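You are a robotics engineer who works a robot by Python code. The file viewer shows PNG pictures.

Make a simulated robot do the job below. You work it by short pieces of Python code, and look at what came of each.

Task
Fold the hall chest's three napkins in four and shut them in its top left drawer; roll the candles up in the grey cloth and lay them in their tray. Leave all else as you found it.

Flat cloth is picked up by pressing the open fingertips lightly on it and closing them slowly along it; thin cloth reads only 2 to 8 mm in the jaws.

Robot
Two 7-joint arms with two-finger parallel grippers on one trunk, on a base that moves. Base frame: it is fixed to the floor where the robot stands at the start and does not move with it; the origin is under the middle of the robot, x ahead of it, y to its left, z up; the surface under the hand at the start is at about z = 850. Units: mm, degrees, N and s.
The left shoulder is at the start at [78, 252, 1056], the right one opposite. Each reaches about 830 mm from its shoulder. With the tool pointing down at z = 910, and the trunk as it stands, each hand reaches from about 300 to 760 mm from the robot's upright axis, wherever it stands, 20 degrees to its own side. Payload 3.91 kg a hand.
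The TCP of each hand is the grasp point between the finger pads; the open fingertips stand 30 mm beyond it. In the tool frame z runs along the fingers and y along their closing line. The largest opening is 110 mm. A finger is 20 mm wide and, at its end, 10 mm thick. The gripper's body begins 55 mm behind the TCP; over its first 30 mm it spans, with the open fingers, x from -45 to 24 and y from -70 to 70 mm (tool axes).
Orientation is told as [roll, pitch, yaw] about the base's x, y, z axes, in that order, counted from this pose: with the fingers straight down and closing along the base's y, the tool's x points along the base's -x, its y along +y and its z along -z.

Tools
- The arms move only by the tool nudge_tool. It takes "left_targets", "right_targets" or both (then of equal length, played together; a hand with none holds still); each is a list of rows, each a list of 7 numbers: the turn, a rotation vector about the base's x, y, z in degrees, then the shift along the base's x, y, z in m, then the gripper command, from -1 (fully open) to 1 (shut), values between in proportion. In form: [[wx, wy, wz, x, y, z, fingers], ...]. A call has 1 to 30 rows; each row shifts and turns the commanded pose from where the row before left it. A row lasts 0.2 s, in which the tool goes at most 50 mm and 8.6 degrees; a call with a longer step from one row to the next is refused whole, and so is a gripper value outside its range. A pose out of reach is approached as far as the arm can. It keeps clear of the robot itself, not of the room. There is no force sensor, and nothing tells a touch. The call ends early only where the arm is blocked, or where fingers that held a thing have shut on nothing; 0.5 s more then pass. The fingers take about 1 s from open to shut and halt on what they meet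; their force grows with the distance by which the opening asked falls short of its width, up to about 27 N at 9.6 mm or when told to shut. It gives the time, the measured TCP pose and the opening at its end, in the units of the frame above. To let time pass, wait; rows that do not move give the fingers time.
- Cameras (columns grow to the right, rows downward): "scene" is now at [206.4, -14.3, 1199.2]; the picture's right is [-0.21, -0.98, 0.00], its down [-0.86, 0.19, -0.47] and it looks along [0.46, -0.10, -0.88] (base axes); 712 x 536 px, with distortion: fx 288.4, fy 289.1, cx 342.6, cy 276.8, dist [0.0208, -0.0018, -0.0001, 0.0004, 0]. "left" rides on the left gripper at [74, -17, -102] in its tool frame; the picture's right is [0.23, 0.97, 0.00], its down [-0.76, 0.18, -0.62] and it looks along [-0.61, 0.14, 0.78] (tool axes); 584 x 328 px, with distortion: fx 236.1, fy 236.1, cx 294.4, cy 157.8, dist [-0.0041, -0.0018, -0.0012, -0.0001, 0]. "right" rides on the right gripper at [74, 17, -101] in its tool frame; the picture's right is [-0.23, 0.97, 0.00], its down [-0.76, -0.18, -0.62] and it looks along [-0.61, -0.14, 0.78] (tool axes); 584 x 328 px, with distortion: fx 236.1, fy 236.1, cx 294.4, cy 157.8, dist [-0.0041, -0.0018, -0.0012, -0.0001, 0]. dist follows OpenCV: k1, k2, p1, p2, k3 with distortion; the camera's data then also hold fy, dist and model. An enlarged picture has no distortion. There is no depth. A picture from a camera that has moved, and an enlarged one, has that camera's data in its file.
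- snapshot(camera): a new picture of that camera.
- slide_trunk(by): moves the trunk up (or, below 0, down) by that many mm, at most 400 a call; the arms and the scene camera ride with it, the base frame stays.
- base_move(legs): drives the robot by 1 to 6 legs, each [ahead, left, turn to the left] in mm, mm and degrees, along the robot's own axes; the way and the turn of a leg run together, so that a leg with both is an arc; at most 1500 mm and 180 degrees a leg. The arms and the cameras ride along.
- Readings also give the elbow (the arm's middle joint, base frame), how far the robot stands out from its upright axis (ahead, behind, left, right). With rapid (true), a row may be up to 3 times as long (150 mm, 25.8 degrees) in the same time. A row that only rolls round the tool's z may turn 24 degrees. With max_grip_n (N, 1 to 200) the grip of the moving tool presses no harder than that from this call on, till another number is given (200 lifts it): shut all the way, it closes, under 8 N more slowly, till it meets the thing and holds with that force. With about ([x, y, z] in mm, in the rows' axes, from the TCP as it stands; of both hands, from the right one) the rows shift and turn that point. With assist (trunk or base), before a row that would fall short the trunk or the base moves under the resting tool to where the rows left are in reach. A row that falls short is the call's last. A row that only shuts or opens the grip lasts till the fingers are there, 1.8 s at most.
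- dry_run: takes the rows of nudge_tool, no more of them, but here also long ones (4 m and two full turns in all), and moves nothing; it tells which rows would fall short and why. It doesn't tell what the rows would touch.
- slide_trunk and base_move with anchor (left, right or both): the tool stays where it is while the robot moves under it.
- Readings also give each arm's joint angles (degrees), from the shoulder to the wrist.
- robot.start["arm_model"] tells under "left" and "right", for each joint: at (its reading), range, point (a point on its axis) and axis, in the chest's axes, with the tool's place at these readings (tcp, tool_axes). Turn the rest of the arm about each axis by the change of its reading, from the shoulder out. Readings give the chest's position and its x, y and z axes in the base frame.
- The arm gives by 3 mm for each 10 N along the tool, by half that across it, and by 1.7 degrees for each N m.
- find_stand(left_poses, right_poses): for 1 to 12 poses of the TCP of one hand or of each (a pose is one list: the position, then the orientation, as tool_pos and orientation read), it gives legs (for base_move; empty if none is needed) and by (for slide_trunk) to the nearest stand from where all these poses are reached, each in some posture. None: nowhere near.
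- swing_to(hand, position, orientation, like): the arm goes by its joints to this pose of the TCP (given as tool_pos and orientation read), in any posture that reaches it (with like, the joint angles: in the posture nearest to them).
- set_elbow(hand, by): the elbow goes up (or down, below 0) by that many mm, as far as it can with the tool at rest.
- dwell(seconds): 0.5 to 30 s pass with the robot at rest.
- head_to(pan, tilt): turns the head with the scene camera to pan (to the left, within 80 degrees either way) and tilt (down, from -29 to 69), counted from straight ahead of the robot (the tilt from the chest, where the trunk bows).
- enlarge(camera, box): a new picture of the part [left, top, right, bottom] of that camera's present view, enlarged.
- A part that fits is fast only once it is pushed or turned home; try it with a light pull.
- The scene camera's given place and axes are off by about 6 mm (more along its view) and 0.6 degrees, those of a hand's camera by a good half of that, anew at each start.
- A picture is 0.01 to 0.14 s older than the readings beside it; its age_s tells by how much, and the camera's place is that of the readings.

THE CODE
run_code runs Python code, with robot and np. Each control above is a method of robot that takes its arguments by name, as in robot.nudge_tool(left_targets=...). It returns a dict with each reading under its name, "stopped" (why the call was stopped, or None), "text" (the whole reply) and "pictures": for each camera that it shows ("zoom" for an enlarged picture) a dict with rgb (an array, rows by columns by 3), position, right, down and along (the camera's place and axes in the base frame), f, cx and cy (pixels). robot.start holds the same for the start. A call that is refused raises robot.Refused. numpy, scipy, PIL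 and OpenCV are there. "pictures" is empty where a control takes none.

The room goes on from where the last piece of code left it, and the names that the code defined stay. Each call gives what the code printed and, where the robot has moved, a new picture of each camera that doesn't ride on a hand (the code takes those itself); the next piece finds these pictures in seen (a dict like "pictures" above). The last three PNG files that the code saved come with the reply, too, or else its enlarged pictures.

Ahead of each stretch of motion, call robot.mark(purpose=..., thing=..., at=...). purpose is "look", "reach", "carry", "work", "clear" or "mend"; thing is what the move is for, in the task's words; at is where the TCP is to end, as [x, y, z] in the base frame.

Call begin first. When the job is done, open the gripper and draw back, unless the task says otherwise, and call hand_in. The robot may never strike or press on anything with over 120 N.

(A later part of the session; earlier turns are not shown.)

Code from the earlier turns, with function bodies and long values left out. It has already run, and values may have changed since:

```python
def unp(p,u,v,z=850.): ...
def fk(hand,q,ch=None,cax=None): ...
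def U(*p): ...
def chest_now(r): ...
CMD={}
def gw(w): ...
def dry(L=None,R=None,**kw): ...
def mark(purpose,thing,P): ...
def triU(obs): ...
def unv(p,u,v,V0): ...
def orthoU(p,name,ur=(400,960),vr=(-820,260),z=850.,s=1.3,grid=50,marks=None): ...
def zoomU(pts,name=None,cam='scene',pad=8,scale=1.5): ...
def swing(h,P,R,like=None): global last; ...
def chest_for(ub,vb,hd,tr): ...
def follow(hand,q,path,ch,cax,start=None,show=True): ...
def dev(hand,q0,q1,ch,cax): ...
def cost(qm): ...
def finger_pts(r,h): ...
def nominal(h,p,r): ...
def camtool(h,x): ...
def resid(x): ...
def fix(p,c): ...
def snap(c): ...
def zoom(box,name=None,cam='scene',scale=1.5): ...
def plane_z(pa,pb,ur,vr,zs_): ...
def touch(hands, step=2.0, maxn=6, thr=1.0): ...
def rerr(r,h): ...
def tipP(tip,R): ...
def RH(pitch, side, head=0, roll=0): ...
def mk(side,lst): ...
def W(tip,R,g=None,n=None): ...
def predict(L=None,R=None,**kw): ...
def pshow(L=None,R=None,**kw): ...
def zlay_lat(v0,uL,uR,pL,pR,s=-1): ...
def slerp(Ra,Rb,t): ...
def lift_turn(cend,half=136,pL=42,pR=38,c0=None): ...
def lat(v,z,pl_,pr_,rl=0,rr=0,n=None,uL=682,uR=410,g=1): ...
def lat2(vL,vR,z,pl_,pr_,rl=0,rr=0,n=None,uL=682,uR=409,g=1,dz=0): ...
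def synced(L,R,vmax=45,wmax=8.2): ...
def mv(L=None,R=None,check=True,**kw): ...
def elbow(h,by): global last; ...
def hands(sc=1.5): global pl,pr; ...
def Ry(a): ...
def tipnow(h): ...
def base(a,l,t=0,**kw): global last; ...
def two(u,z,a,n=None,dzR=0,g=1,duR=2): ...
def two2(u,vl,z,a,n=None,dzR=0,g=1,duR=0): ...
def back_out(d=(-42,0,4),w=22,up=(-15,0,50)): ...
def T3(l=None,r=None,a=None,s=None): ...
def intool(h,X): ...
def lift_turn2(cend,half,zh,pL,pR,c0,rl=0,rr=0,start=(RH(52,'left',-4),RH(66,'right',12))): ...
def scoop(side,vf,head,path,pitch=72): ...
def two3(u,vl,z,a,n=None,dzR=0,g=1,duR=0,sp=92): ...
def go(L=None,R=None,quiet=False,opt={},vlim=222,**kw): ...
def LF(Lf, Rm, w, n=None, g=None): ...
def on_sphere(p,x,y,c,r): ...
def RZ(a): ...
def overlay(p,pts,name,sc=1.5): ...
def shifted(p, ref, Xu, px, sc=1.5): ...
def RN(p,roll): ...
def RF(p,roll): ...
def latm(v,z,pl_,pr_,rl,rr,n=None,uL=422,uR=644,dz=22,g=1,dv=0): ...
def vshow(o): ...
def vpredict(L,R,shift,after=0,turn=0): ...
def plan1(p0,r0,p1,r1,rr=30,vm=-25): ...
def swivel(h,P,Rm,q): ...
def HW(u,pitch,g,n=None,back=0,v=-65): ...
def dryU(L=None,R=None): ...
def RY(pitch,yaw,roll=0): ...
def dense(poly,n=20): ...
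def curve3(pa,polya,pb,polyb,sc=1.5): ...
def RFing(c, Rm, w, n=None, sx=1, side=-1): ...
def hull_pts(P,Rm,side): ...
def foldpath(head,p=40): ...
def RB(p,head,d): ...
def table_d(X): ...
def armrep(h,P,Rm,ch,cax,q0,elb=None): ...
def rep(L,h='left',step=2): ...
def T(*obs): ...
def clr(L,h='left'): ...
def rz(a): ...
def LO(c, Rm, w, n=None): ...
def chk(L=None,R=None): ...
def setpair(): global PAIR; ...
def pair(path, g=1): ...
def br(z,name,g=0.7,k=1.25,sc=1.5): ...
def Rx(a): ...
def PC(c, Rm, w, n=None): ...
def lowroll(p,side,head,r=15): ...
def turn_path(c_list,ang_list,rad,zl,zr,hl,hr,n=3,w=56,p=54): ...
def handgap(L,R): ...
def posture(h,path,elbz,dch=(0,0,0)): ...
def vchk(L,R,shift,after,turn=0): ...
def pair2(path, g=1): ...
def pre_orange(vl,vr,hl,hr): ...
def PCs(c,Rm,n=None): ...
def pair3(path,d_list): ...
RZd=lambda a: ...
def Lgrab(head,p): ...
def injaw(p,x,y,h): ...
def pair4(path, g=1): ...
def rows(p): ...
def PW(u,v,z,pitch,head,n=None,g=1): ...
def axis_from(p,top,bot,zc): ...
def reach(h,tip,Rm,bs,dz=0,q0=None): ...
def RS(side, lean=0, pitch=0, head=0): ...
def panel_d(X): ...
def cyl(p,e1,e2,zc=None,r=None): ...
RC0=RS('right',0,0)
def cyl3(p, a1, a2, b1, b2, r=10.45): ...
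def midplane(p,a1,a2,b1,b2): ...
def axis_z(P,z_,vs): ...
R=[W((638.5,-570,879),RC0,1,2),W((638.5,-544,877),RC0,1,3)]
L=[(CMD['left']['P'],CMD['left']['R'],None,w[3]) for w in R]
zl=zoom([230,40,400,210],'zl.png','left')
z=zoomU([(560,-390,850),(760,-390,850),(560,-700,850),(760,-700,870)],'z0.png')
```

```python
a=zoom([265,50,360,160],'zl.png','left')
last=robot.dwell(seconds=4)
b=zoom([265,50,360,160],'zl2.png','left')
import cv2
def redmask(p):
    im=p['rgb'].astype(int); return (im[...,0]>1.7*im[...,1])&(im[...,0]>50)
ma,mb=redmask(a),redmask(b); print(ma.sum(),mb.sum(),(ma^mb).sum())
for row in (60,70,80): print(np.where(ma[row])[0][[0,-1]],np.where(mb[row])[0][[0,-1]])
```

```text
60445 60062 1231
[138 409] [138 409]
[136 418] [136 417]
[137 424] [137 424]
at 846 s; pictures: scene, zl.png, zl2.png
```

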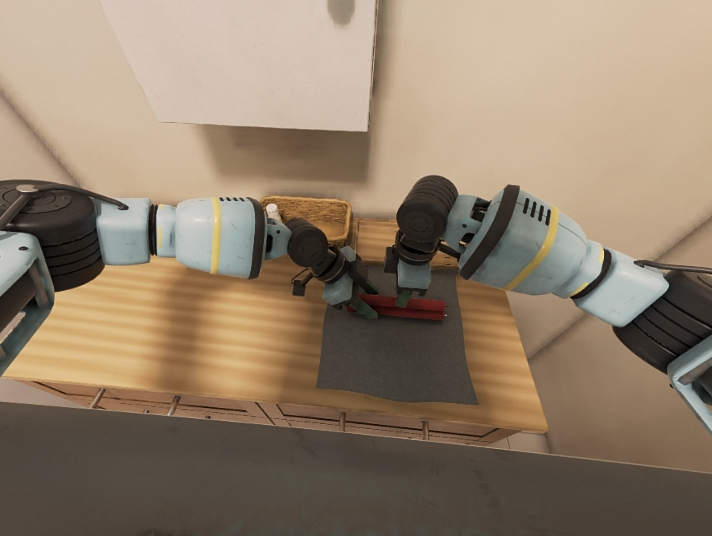

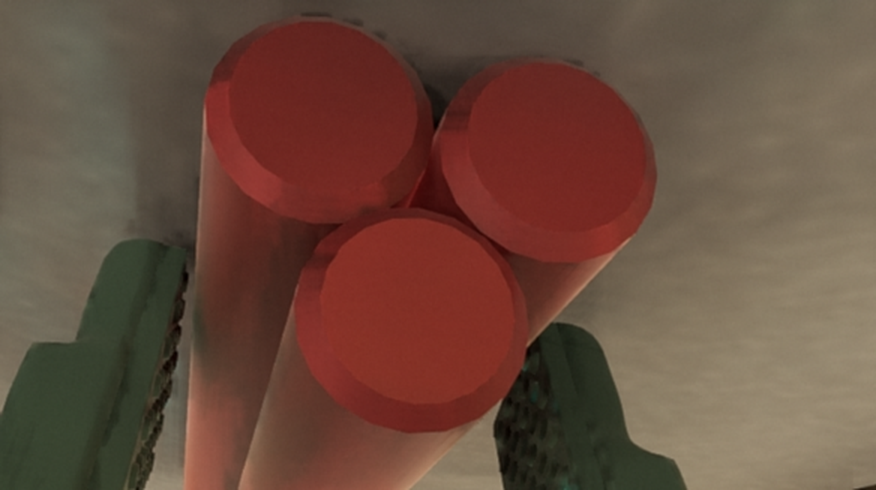

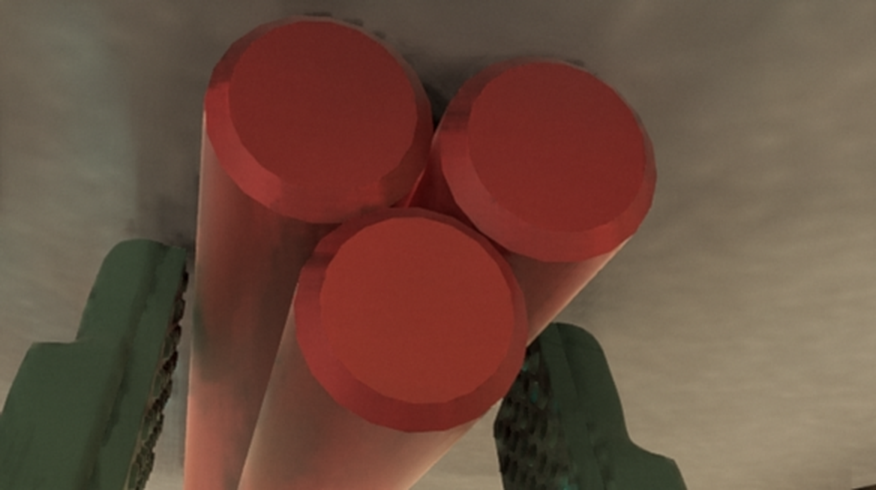

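```python
from scipy.optimize import minimize
CS=np.array([[10.5,10.5],[-10.5,10.5],[0,28.7]])
def flap(Lf,Lg,N=40):
    ds=Lf/N; s=(np.arange(N)+.5)*ds; r=11.3
    th0=np.where(s<23.7,s/r,np.where(s<44.7,2.094,np.where(s<68.4,2.094+(s-44.7)/r,4.19)))
    def pts(th): return np.array([10.5,-0.8])+np.cumsum(np.c_[np.cos(th),np.sin(th)]*ds,0)
    def E(th):
        X=pts(th); d=np.diff(np.r_[0,th]); e=0.5*Lg**3*(d**2).sum()/ds+X[:,1].sum()*ds
        for c in CS: e+=30*ds*(np.maximum(0,r-np.linalg.norm(X-c,axis=1))**2).sum()
        return (e+30*ds*(np.maximum(0,-0.8-X[:,1])**2).sum())/100
    th=th0.copy()
    for it in range(12):
        th=minimize(E,th,method='L-BFGS-B',bounds=[(t-0.25,t+0.25) for t in th],options=dict(maxiter=150)).x
    return pts(th)
for Lg in (11,14,18,22):
    for Lf in (105,120):
        X=flap(Lf,Lg); print(Lg,Lf,'end',X[-1].round(),'max far',X[:,0].max().round(),'top',X[:,1].max().round())
```

```text
11 105 end [-25.   1.] max far 22.0 top 40.0
11 120 end [-43.  -1.] max far 22.0 top 40.0
14 105 end [-26.   2.] max far 22.0 top 40.0
14 120 end [-44.  -1.] max far 22.0 top 40.0
18 105 end [-25.   4.] max far 23.0 top 40.0
18 120 end [-40.  -1.] max far 25.0 top 40.0
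22 105 end [20. 23.] max far 60.0 top 26.0
22 120 end [-36.  -1.] max far 26.0 top 40.0
at 846 s; pictures: none, as the robot has not moved
```

```python
RL0=RS('left',0); RR0=RS('right',0)
ax=CMD['left']['R'][:,2]; t0=tipnow('left')
L=[W(t0,CMD['left']['R'],gw(54),2),W(t0-ax*52,CMD['left']['R'],gw(54),3),W((680,-462,905),RS('left',16),gw(40),3),W((716,-472,880),RL0,gw(30),3),W((716,-472,866),RL0,gw(30),1)]
R=[W((640,-556,902),RR0,gw(27),2),W((670,-590,904),RR0,gw(30),3),W((700,-610,894),RR0,gw(30),3),W((716,-615,878),RR0,gw(30),3),W((716,-615,866),RR0,gw(30),1)]
chk(L,R); print(handgap(L,R)); print(dryU(L,R))
o=predict(L,R); ch,cax=chest_now(last)
print([fk('left',q,ch,cax)[0][5].round().tolist() for q in o['left']['Q'][-5:]])
```

```text
left err 0.0 fore-panel 279 wrist-table/panel [138. 217.] hull panel 128.0 table 49.0 low v None | elbow v -260.0 -72.0 end [ 521. -260. 1197.] q2 -4.0 q4 93.0 q6 -68.0 -34.0 q7 -41.0 -32.0
right err 0.0 fore-panel 318 wrist-table/panel [182. 261.] hull panel 181.0 table 102.0 low v None | elbow v -838.0 -820.0 end [ 490. -825. 1100.] q2 23.0 q4 93.0 q6 -96.0 -90.0 q7 -42.0 -24.0
[35. 41. 56. 75. 97. 85. 73. 62. 47. 33. 19. 19.]
every row is in reach
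[[680.0, -401.0, 1116.0], [692.0, -425.0, 1113.0], [704.0, -448.0, 1107.0], [716.0, -472.0, 1100.0], [716.0, -472.0, 1086.0]]
at 846 s; pictures: scene
```

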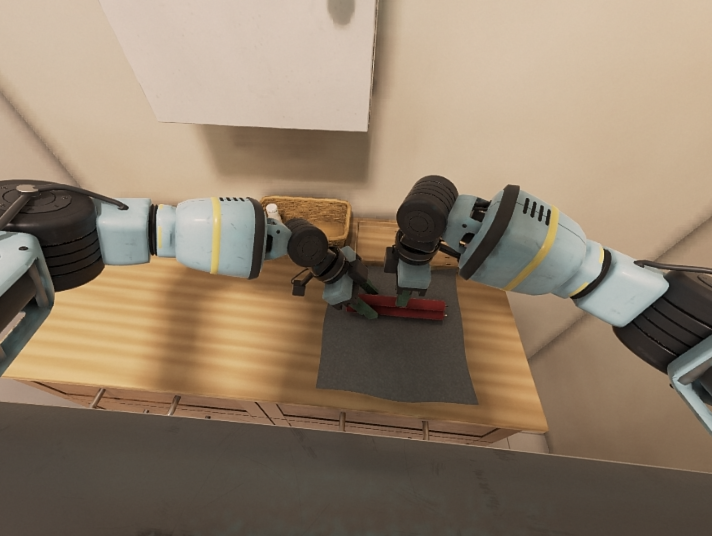

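```python
L=[W(t0,CMD['left']['R'],gw(54),2),W(t0-ax*58,CMD['left']['R'],gw(54),3),W((680,-458,908),RS('left',16),gw(40),3),W((716,-469,880),RL0,gw(32),3),W((716,-469,866),RL0,gw(32),1)]
R=[W((640,-556,902),RR0,gw(27),2),W((670,-592,904),RR0,gw(32),3),W((700,-612,894),RR0,gw(32),3),W((716,-617,878),RR0,gw(32),3),W((716,-617,866),RR0,gw(32),1)]
mark('reach','grey cloth',(716,-469,880))
r=mv(L,R)
pl=snap('left');pr=snap('right')
zr=zoom([160,0,460,190],'zr.png','right'); zl=zoom([140,0,440,190],'zl.png','left')
z=zoomU([(560,-390,850),(760,-390,850),(560,-700,850),(760,-700,870)],'z0.png')
```

```text
left t 849.4 at [ 716.5 -468.4  895.8] err [ 0.5  0.6 -0.2] rot err [-0.4 -0.1  0. ] w 33.2 elbow [ 522. -254. 1195.] q [ 106.   -2. -117.   54.  106.  -67.  -37.]
right t 849.4 at [ 715.7 -617.8  896.2] err [-0.3 -0.8  0.2] rot err [0.2 0.2 0.1] w 32.5 elbow [ 489. -826. 1101.] q [ 85.  24. -75.  74.  69. -89. -42.]
at 849 s; pictures: scene, zr.png, zl.png, z0.png
```

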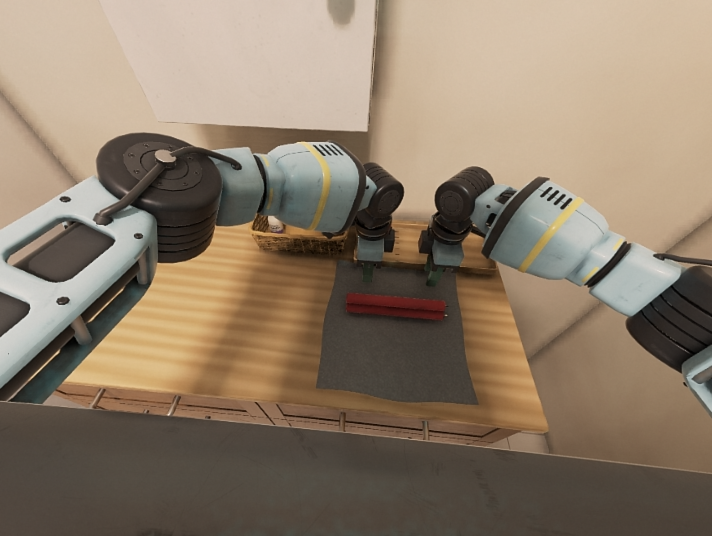

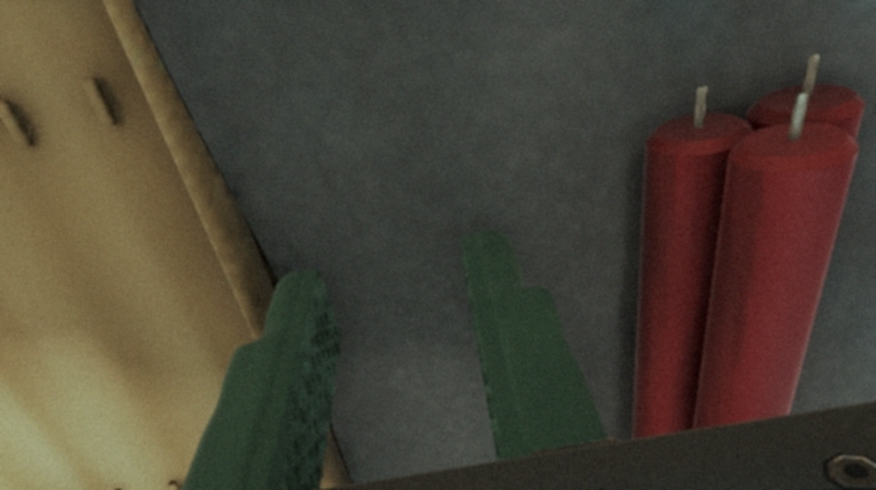

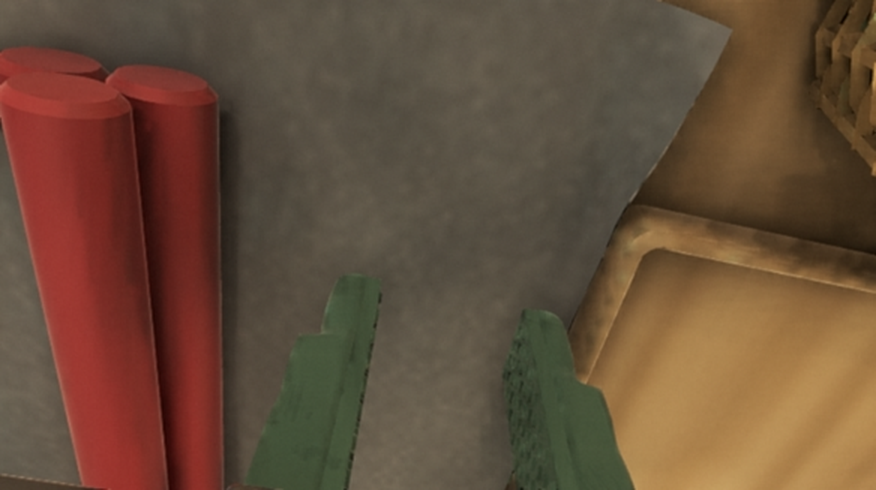

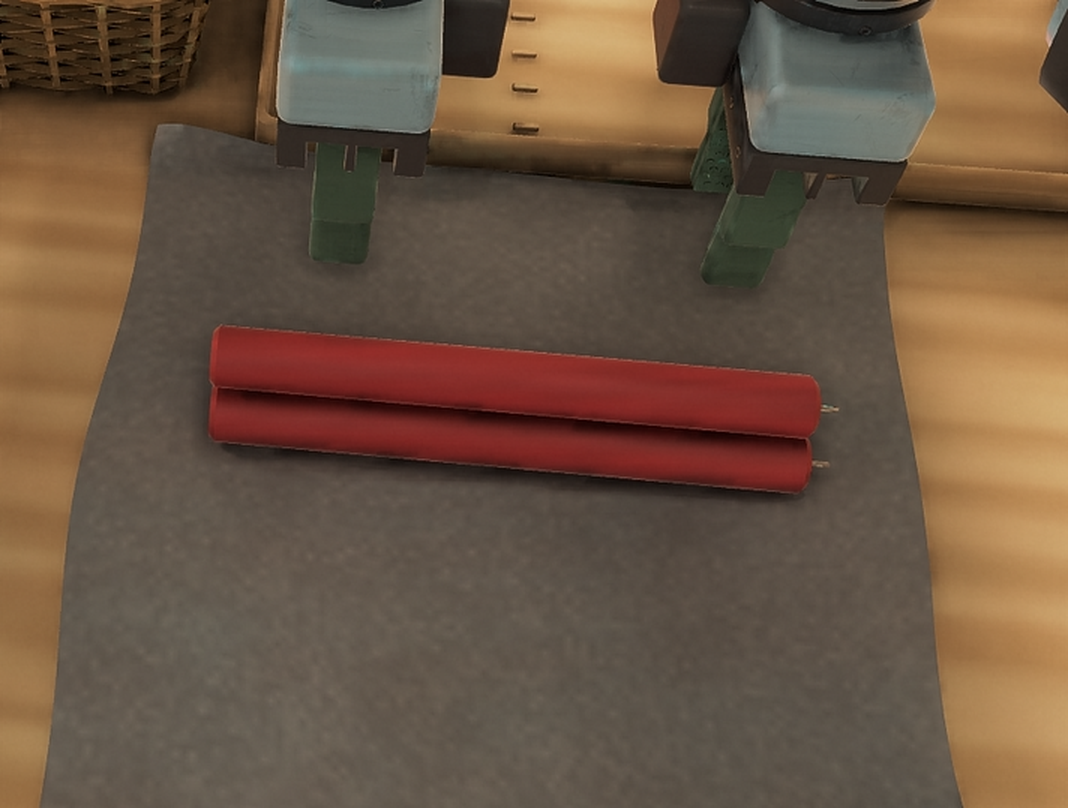

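```python
print('R edge',[U(unp(zr,x/1.5,y/1.5,850)).round(1) for x,y in [(200,135),(236,205),(258,245),(277,283),(345,460)]])
print('R rim outer',[U(unp(zr,x/1.5,y/1.5,869)).round(1) for x,y in [(183,160),(255,325)]], 'inner',[U(unp(zr,x/1.5,y/1.5,869)).round(1) for x,y in [(170,160),(246,335)]])
print('L edge',[U(unp(zl,x/1.5,y/1.5,852)).round(1) for x,y in [(731,31),(630,205),(590,285),(570,330),(513,478)]])
print('L rim outer',[U(unp(zl,x/1.5,y/1.5,869)).round(1) for x,y in [(625,262),(582,365)]])
print('R stack',cyl(zr,(716,250),(838,250),878), 'far side',U(unp(zr,640/1.5,280/1.5,860)).round(1))
print('L stack',cyl(zl,(47,300),(150,280),878), 'far side',U(unp(zl,219/1.5,300/1.5,860)).round(1))
print('R tips',[U(unp(zr,x/1.5,y/1.5,866)).round(1) for x,y in [(290,272),(322,272),(464,238),(500,234)]])
print('L tips',[U(unp(zl,x/1.5,y/1.5,866)).round(1) for x,y in [(340,276),(380,280),(524,310),(556,314)]])
```

```text
R edge [array([ 751.8, -657.4,  850. ]), array([ 750.1, -640.7,  850. ]), array([ 748.6, -629.8,  850. ]), array([ 747.6, -618.8,  850. ]), array([ 748. , -552.8,  850. ])]
R rim outer [array([ 750.2, -657.4,  869. ]), array([ 750.3, -618.1,  869. ])] inner [array([ 752.8, -658. ,  869. ]), array([ 753.4, -615.9,  869. ])]
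L edge [array([ 759. , -397.9,  852. ]), array([ 753.7, -435.2,  852. ]), array([ 752.1, -457. ,  852. ]), array([ 751.8, -471. ,  852. ]), array([ 753.1, -529.3,  852. ])]
L rim outer [array([ 751.3, -442.2,  869. ]), array([ 752. , -470.5,  869. ])]
R stack [ 637.  -616.2  878.    21.2] far side [ 657.9 -604.6  860. ]
L stack [ 642.2 -469.1  878.    19.4] far side [ 661.4 -477.5  860. ]
R tips [array([ 738.4, -628.1,  866. ]), array([ 731.2, -626.5,  866. ]), array([ 697.9, -627.4,  866. ]), array([ 690. , -626.5,  866. ])]
L tips [array([ 690.2, -461.2,  866. ]), array([ 699.3, -460.1,  866. ]), array([ 734. , -460.3,  866. ]), array([ 741.8, -459.7,  866. ])]
at 849 s; pictures: none, as the robot has not moved
```

```python
w0=28; nL,nR=709.5,707.5
L=[W((nL+w0/2,-469,856),RL0,gw(w0),2),W((nL+w0/2,-469,850.5),RL0,gw(w0),2)]
R=[W((nR+w0/2,-617,856),RR0,gw(w0),2),W((nR+w0/2,-617,850.5),RR0,gw(w0),2)]
r=mv(L,R)
touch(['left','right'],1.3,6,thr=0.9)
pl=snap('left');pr=snap('right')
zr=zoom([160,0,460,190],'zr.png','right'); zl=zoom([140,0,440,190],'zl.png','left')
z=zoomU([(560,-390,850),(760,-390,850),(560,-700,850),(760,-700,870)],'z0.png')
```

```text
left t 850.8 at [ 723.6 -468.5  880.5] err [0.1 0.5 0. ] rot err [-0.1 -0.   0.1] w 27.3 elbow [ 518. -264. 1180.] q [ 104.   -4. -117.   49.  106.  -68.  -39.]
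right t 850.8 at [ 721.4 -617.1  880.8] err [-0.1 -0.1  0.3] rot err [0.2 0.2 0.1] w 28.3 elbow [ 490. -819. 1095.] q [ 84.  23. -75.  71.  68. -88. -44.]
left cmd 879.2 z 879.2 lag 0.0
right cmd 879.2 z 879.6 lag 0.1
left cmd 877.9 z 878.7 lag 0.8
right cmd 877.9 z 878.7 lag 0.5
left cmd 876.6 z 878.7 lag 2.1
right cmd 876.6 z 878.6 lag 1.7
at 852 s; pictures: scene, zr.png, zl.png, z0.png
```

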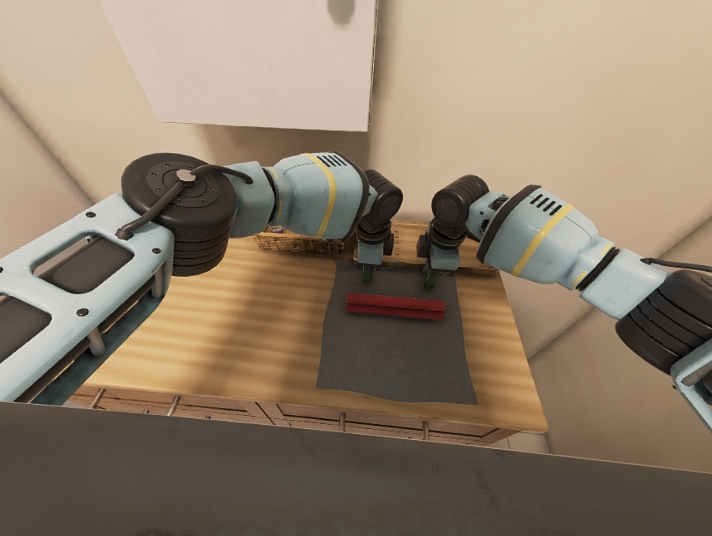

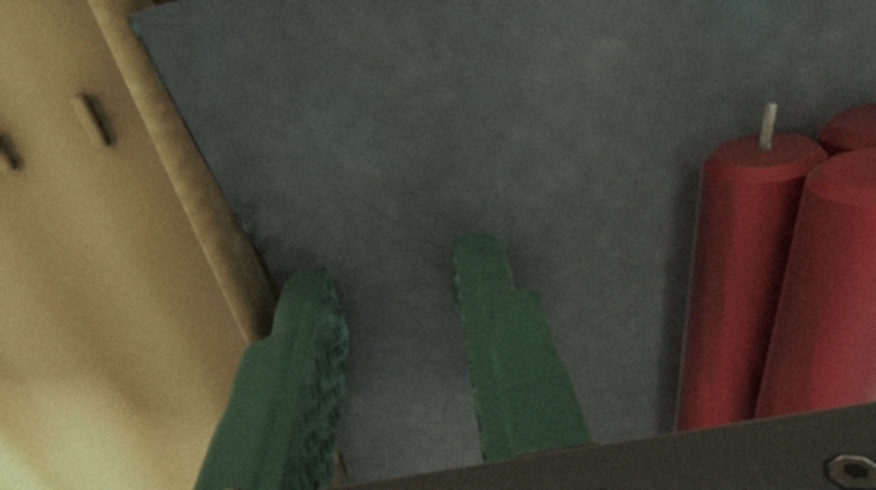

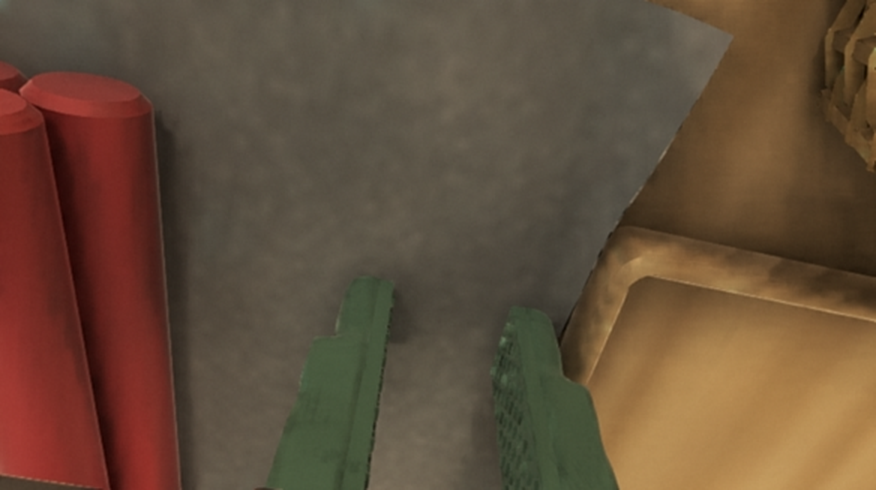

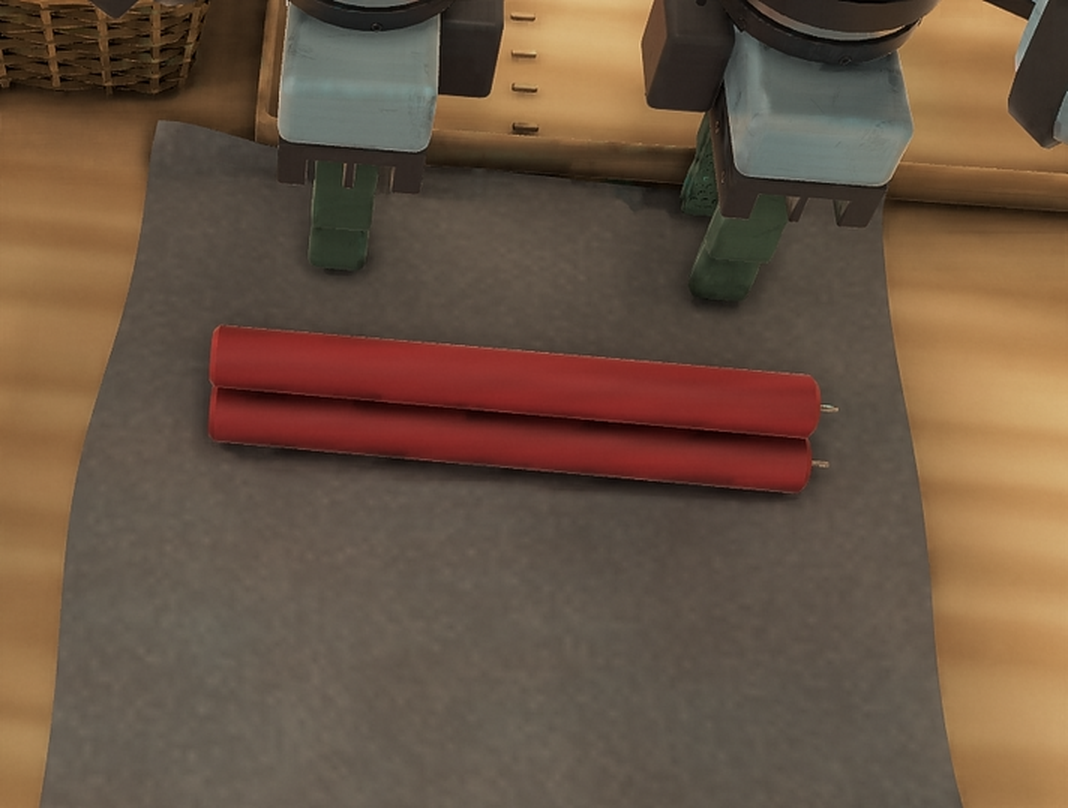

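```python
zt_=847.4
L=[W((nL+w0/2,-469,zt_),RL0,gw(w0),1),W((nL+7,-469,zt_),RL0,gw(14),4)]
R=[W((nR+w0/2,-617,zt_),RR0,gw(w0),1),W((nR+7,-617,zt_),RR0,gw(14),4)]
mark('work','grey cloth',(nL+1,-469,877))
r=mv(L,R)
zr=zoom([160,0,460,190],'zr.png','right'); zl=zoom([140,0,440,190],'zl.png','left')
z=zoomU([(560,-390,850),(760,-390,850),(560,-700,850),(760,-700,870)],'z0.png')
```

```text
left t 853.6 at [ 716.7 -468.2  878.7] err [0.2 0.8 1.3] rot err [-0.2 -0.2  0. ] w 12.2 elbow [ 520. -260. 1185.] q [ 105.   -4. -119.   52.  107.  -66.  -38.]
right t 853.6 at [ 714.4 -617.4  878.4] err [-0.1 -0.4  1. ] rot err [0.1 0.1 0.1] w 11.5 elbow [ 488. -824. 1092.] q [ 83.  24. -75.  73.  68. -88. -43.]
at 854 s; pictures: scene, zr.png, zl.png, z0.png
```

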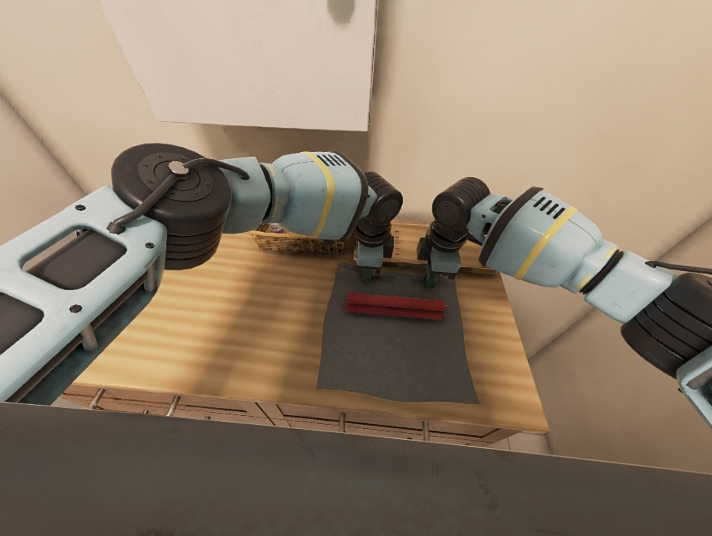

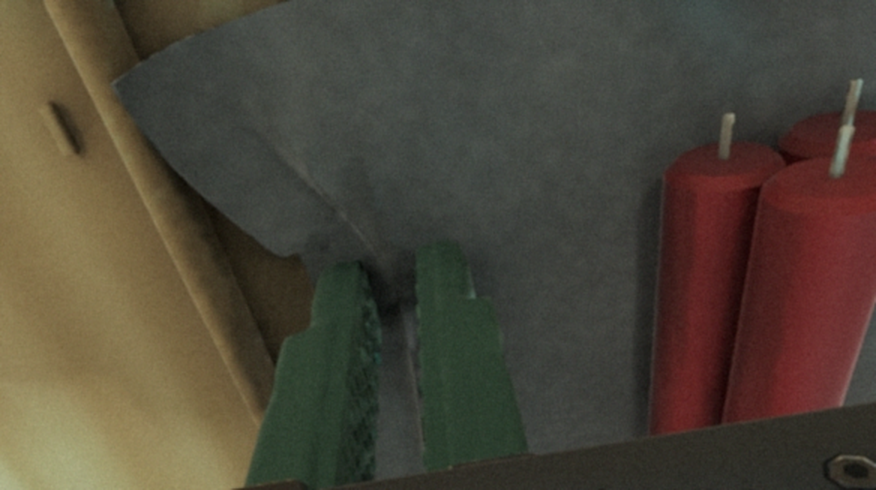

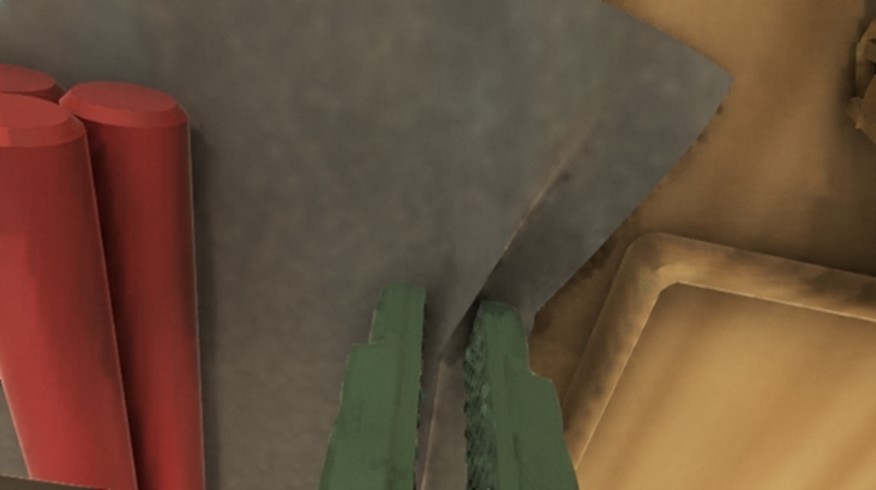

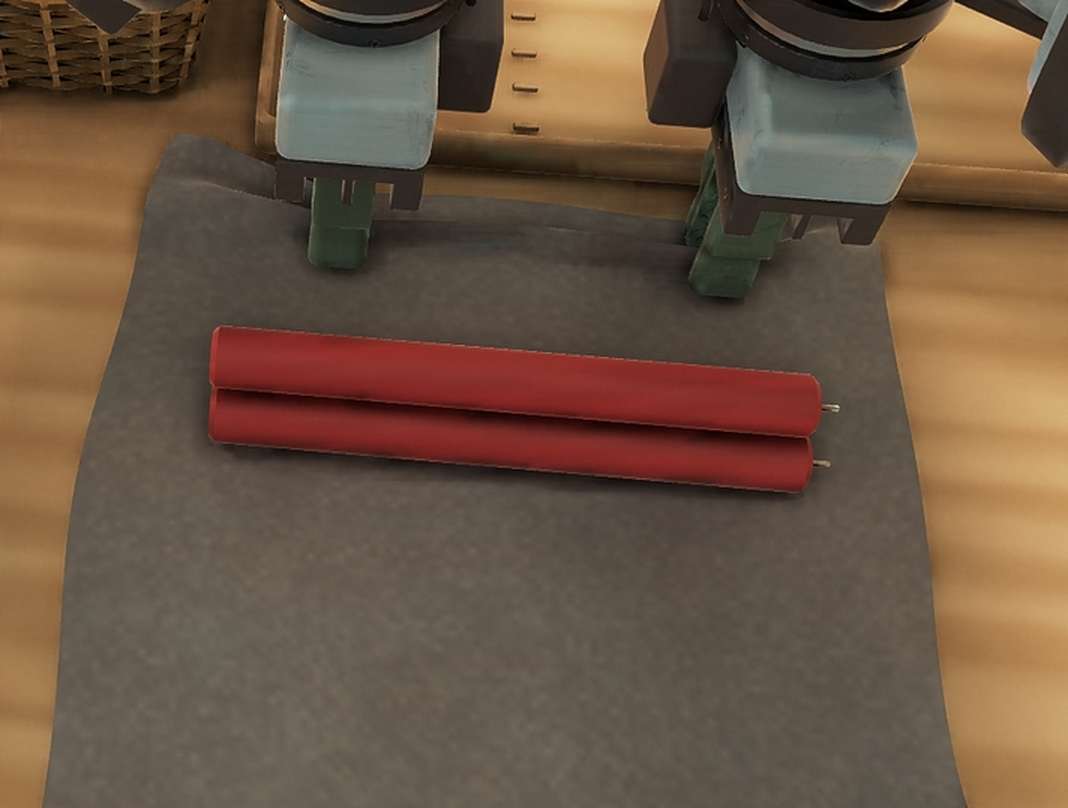

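```python
L=[W((nL+1.5,-469,zt_),RL0,gw(0),3),W((nL+1,-469,zt_+0.5),RL0,1,2)]
R=[W((nR+1.5,-617,zt_),RR0,gw(0),3),W((nR+1,-617,zt_+0.5),RR0,1,2)]
r=mv(L,R)
if min(r['left_gripper_width'],r['right_gripper_width'])>1.2:
    L=[W((nL-2,-469,860),RL0,1,2),W((nL-9,-469,872),RS('left',0,4),1,2)]
    R=[W((nR-2,-617,860),RR0,1,2),W((nR-9,-617,872),RS('right',0,4),1,2)]
    r=mv(L,R)
zr=zoom([160,0,460,190],'zr.png','right'); zl=zoom([140,0,440,190],'zl.png','left')
z=zoomU([(560,-390,850),(760,-390,850),(560,-700,850),(760,-700,870)],'z0.png')
```

```text
left t 855.0 at [ 711.  -468.2  878.6] err [0.5 0.8 0.7] rot err [-0.3 -0.3  0.1] w 1.8 elbow [ 522. -254. 1189.] q [ 106.   -3. -119.   55.  106.  -65.  -36.]
right t 855.0 at [ 708.  -617.3  878.5] err [-0.5 -0.3  0.6] rot err [ 0.  -0.1  0.1] w 1.8 elbow [ 485. -830. 1090.] q [ 83.  25. -75.  76.  68. -88. -41.]
left t 856.5 at [ 698.7 -467.7  901.9] err [ 0.3  1.3 -0. ] rot err [ 0.   0.1 -0. ] w 1.8 elbow [ 524. -237. 1217.] q [ 110.    0. -120.   66.  102.  -62.  -27.]
right t 856.5 at [ 695.6 -616.9  902.3] err [-0.9  0.1  0.4] rot err [-0.2  0.1  0.2] w 1.8 elbow [ 479. -848. 1096.] q [ 84.  28. -75.  85.  66. -89. -36.]
at 857 s; pictures: scene, zr.png, zl.png, z0.png
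```

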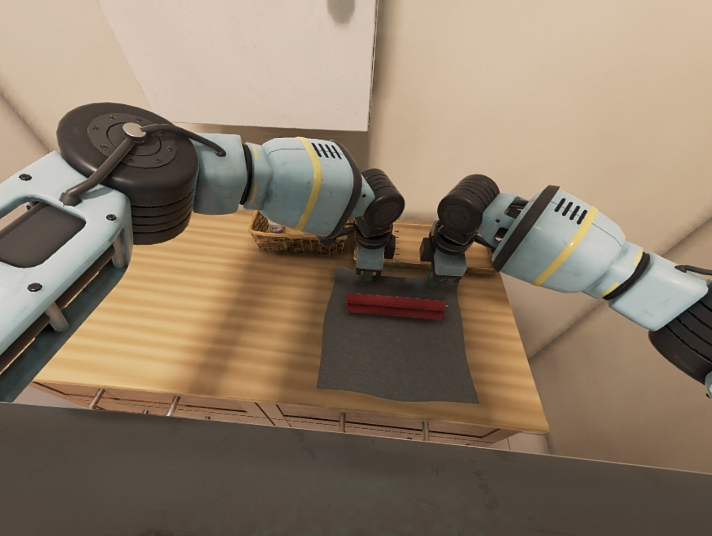

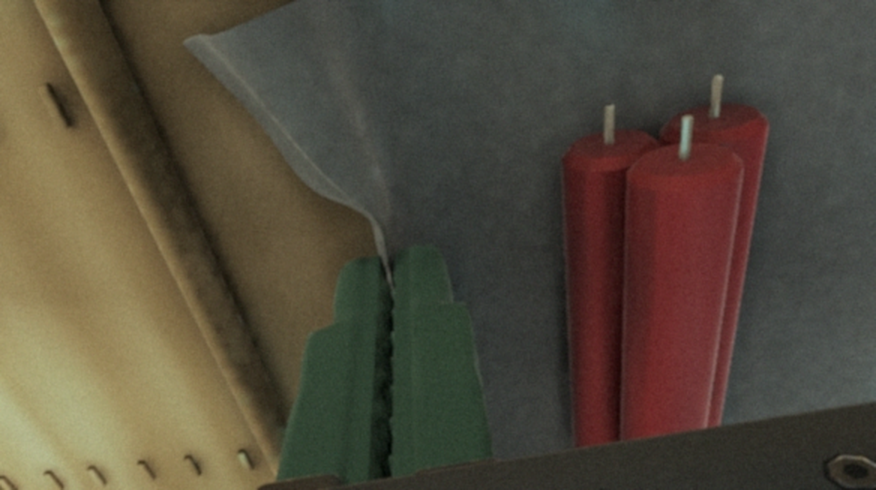

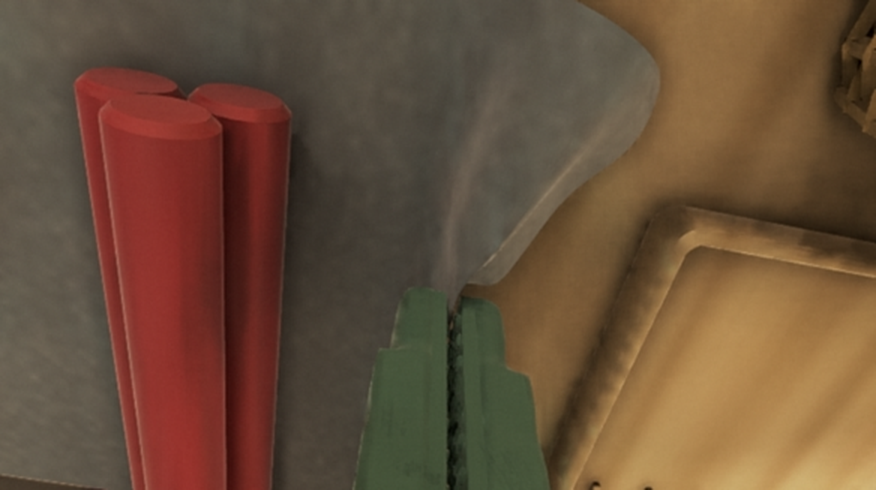

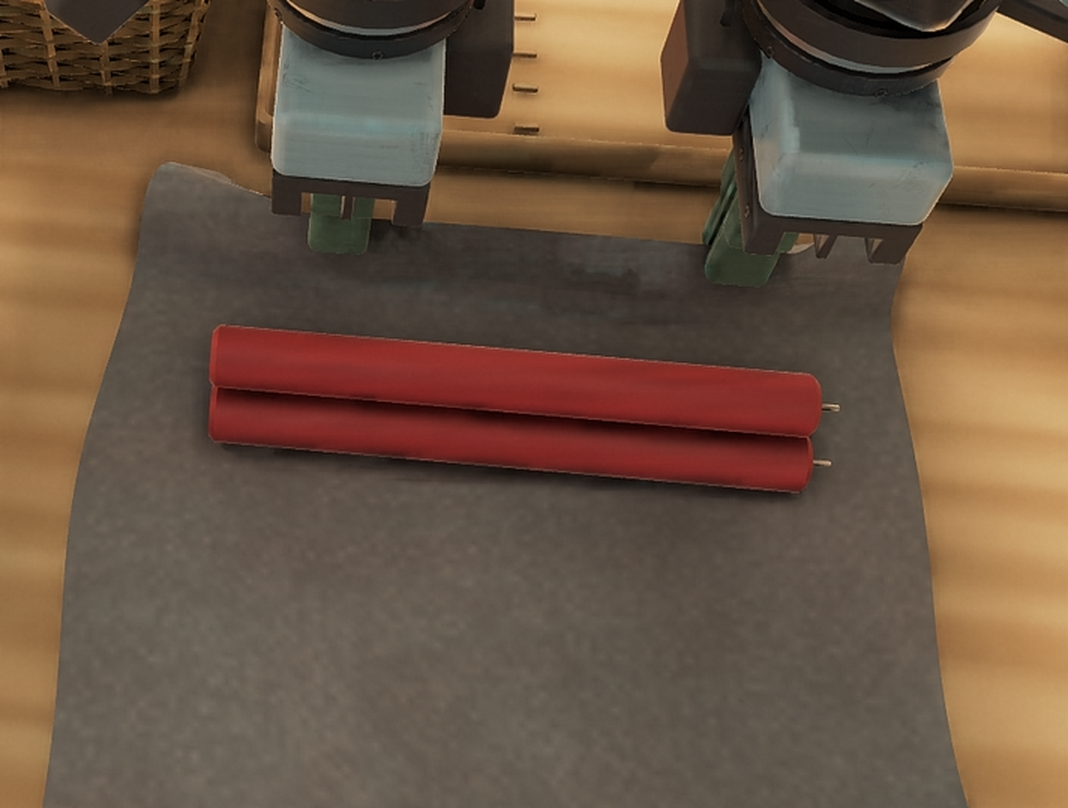

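```python
sL,sR,z0_=640.7,637.3,848.7
vL,vR=-469,-617
def both(path):
    L=[];R=[]
    for du,dz,p,w,n in path:
        g=1 if w==0 else gw(w)
        L.append(W((sL+du,vL,z0_+dz),RS('left',0,p),g,n)); R.append(W((sR+du,vR,z0_+dz),RS('right',0,p),g,n))
    return L,R
L,R=both([(51,37,10,0,2),(35,47,17,0,2),(21,49.5,24,0,2),(11,48,30,0,2)])
chk(L,R); print(handgap(L,R))
mark('work','grey cloth',(sL+11,vL,z0_+75))
r=mv(L,R)
zr=zoom([160,0,460,190],'zr.png','right'); zl=zoom([140,0,440,190],'zl.png','left')
z=zoomU([(560,-390,850),(760,-390,850),(560,-700,850),(760,-700,870)],'z0.png')
```

```text
left err 0.0 fore-panel 346 wrist-table/panel [191. 270.] hull panel 164.0 table 85.0 low v None | elbow v -231.0 -221.0 end [ 518. -228. 1279.] q2 1.0 q4 102.0 q6 -60.0 -54.0 q7 -22.0 23.0
right err 0.0 fore-panel 315 wrist-table/panel [191. 270.] hull panel 164.0 table 85.0 low v None | elbow v -909.0 -859.0 end [ 437. -909. 1083.] q2 30.0 q4 118.0 q6 -88.0 -86.0 q7 -33.0 -14.0
[24. 24. 24. 24. 24. 24. 24. 24.]
left t 858.8 at [ 637.9 -468.   922.9] err [1.2 1.  0.2] rot err [-0.2 -0.   0.1] w 1.8 elbow [ 519. -223. 1274.] q [ 121.    2. -128.  102.   62.  -58.   23.]
right t 858.8 at [ 633.5 -617.4  922.8] err [ 0.2 -0.4  0.1] rot err [-0.3  0.1  0.1] w 1.8 elbow [ 439. -909. 1088.] q [ 79.  40. -80. 118.  38. -85. -13.]
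at 859 s; pictures: scene, zr.png, zl.png, z0.png
```

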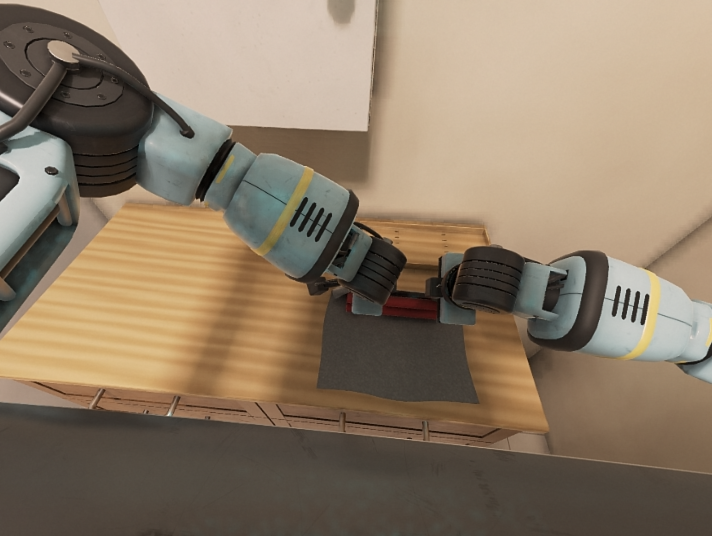

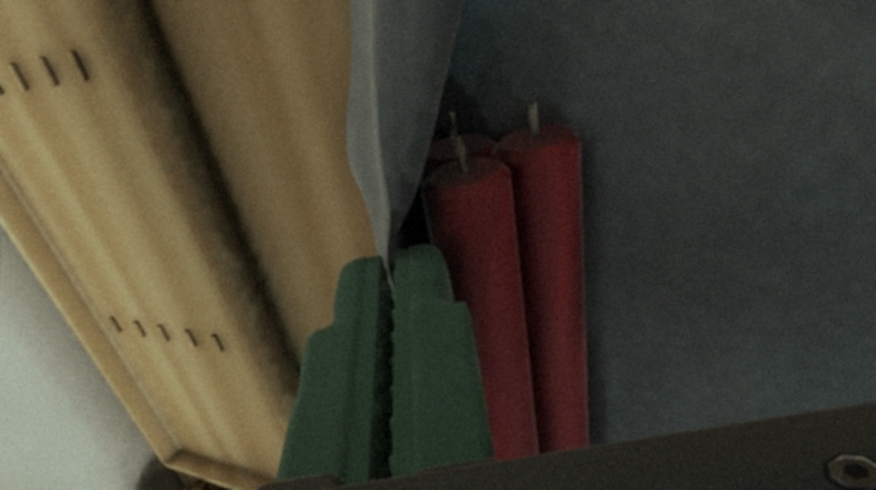

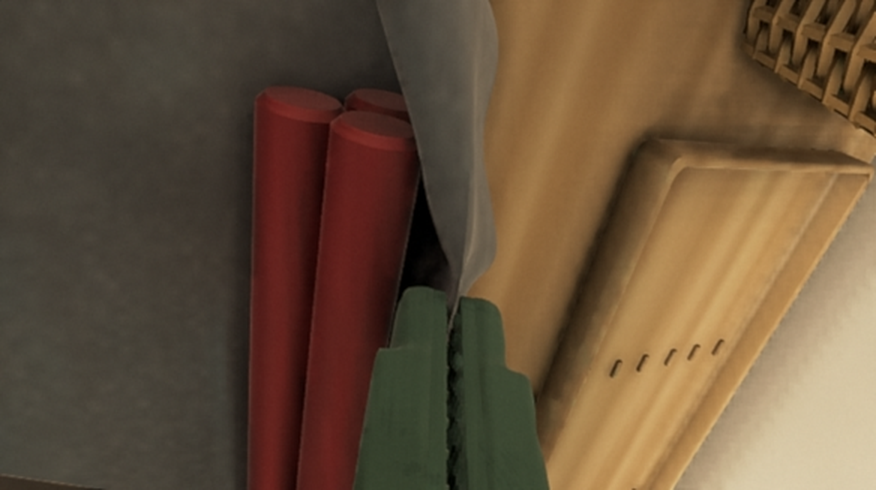

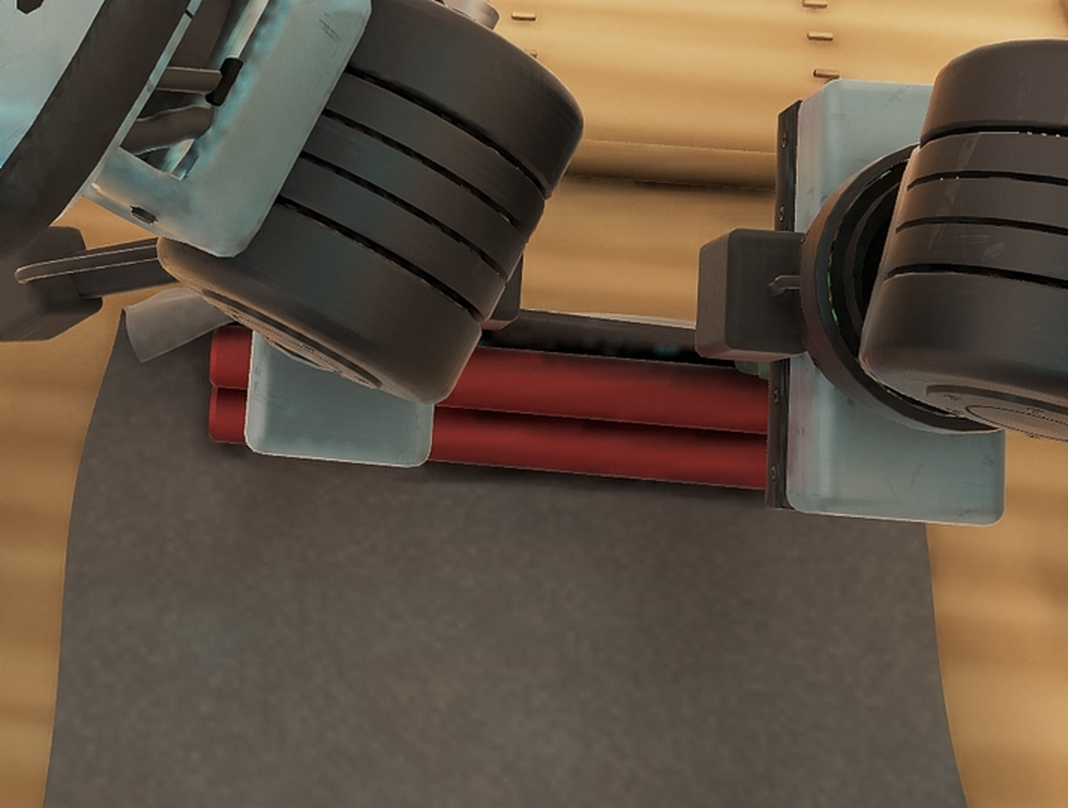

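```python
hands()
wipe=[(6,48,32,0,1),(3,51,33,12,2),(-8,54,34,14,2),(-22,51,35,14,2),(-34,42,35,14,2),(-44,31,35,14,2),(-56,30,32,14,1)]
L,R=both(wipe)
chk(L,R); print(handgap(L,R)); print(dryU(L,R))
def finger_pts(du,dz,p,w):
    a=np.array([np.sin(np.radians(p)),-np.cos(np.radians(p))]); c=np.array([np.cos(np.radians(p)),np.sin(np.radians(p))]); t=np.array([du,dz]); out=[]
    for s in (-1,1):
        for k in np.linspace(0,60,31):
            th=10 if k<22 else 17
            for o in (0,th/2,th): out.append(t-a*k+s*c*(w/2+o))
    return np.array(out)
for du,dz,p,w,n in wipe:
    F=finger_pts(du,dz,p,max(w,2)); print((du,dz),round(min(np.linalg.norm(F-c,axis=1).min()-10.5 for c in CS),1),F[:,1].min().round(1))
```

```text
left err 0.0 fore-panel 320 wrist-table/panel [166. 245.] hull panel 138.0 table 59.0 low v None | elbow v -241.0 -227.0 end [ 521. -238. 1263.] q2 -1.0 q4 113.0 q6 -67.0 -60.0 q7 26.0 39.0
right err 0.0 fore-panel 291 wrist-table/panel [166. 245.] hull panel 138.0 table 59.0 low v None | elbow v -922.0 -912.0 end [ 417. -922. 1069.] q2 41.0 q4 130.0 q6 -90.0 -85.0 q7 -11.0 -5.0
[24. 24. 24. 24. 24. 24. 24. 24. 24. 24. 24. 24.]
every row is in reach
(6, 48) 3.4 42.2
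(3, 51) 6.6 42.3
(-8, 54) 15.0 44.5
(-22, 51) 20.4 41.2
(-34, 42) 20.1 32.2
(-44, 31) 21.9 21.2
(-56, 30) 31.7 21.0
at 859 s; pictures: scene, l0.png, r0.png
```

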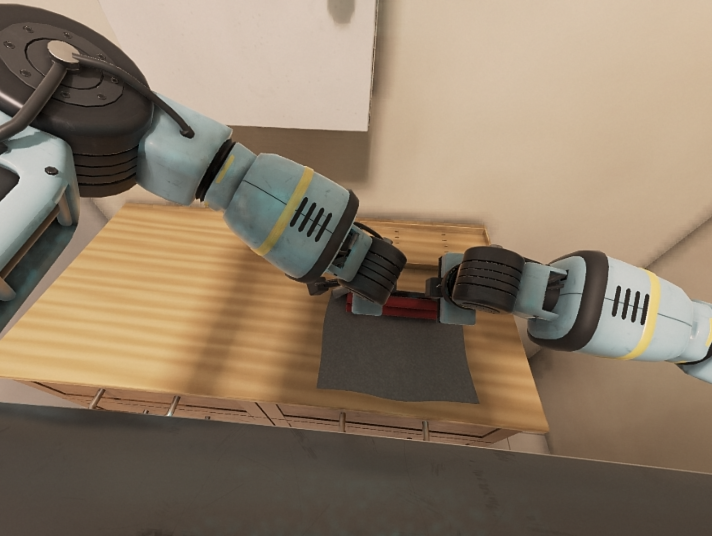

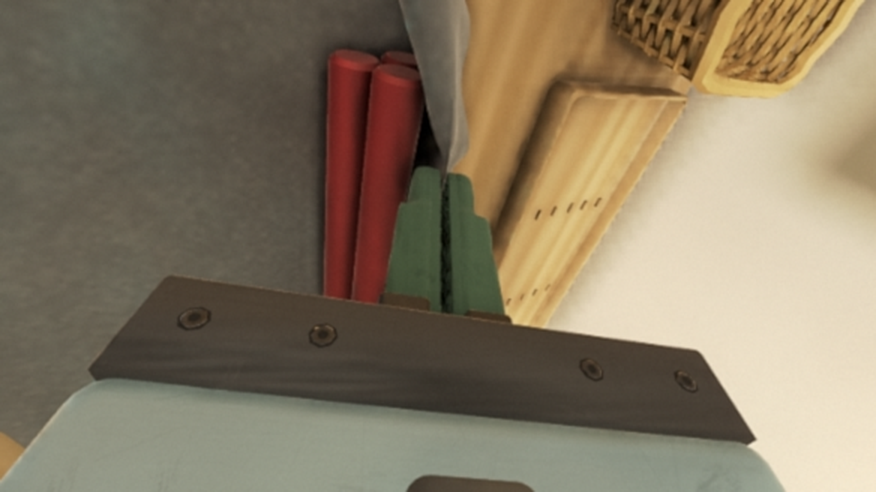

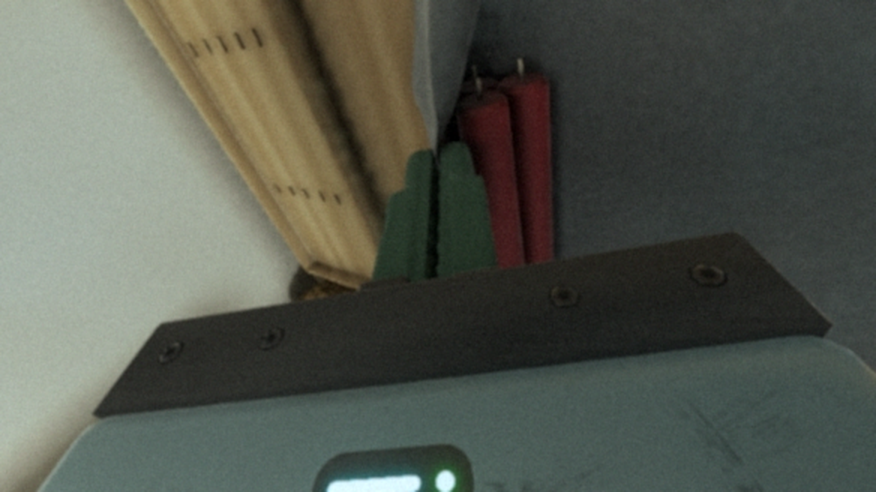

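```python
wipe=[(7,47.5,26,0,1),(5,48,21,13,2),(-7,48,17,14,2),(-20,45,15,14,2),(-32,35,15,14,2),(-43,24,15,14,2),(-54,20,13,14,1)]
for du,dz,p,w,n in wipe:
    F=finger_pts(du,dz,p,max(w,2)); print((du,dz),round(min(np.linalg.norm(F-c,axis=1).min()-10.5 for c in CS),1),F[:,1].min().round(1))
L,R=both(wipe[:3])
r=mv(L,R)
hands()
z=zoomU([(560,-390,850),(760,-390,850),(560,-700,850),(760,-700,870)],'z0.png')
```

```text
(7, 47.5) 3.8 42.7
(5, 48) 5.7 42.1
(-7, 48) 10.8 43.0
(-20, 45) 10.5 40.6
(-32, 35) 8.4 30.6
(-43, 24) 13.6 19.6
(-54, 20) 19.6 16.2
left t 860.2 at [ 625.7 -468.1  924.9] err [ 0.8  0.9 -0.5] rot err [ 0.1 -0.3  0.1] w 12.9 elbow [ 520. -212. 1271.] q [ 120.    4. -124.   97.   80.  -57.    7.]
right t 860.2 at [ 621.4 -617.5  925.6] err [-0.1 -0.5  0.2] rot err [-0. -0.  0.] w 13.3 elbow [ 447. -902. 1095.] q [ 81.  39. -77. 114.  53. -89. -18.]
at 860 s; pictures: scene, l0.png, r0.png, z0.png
```

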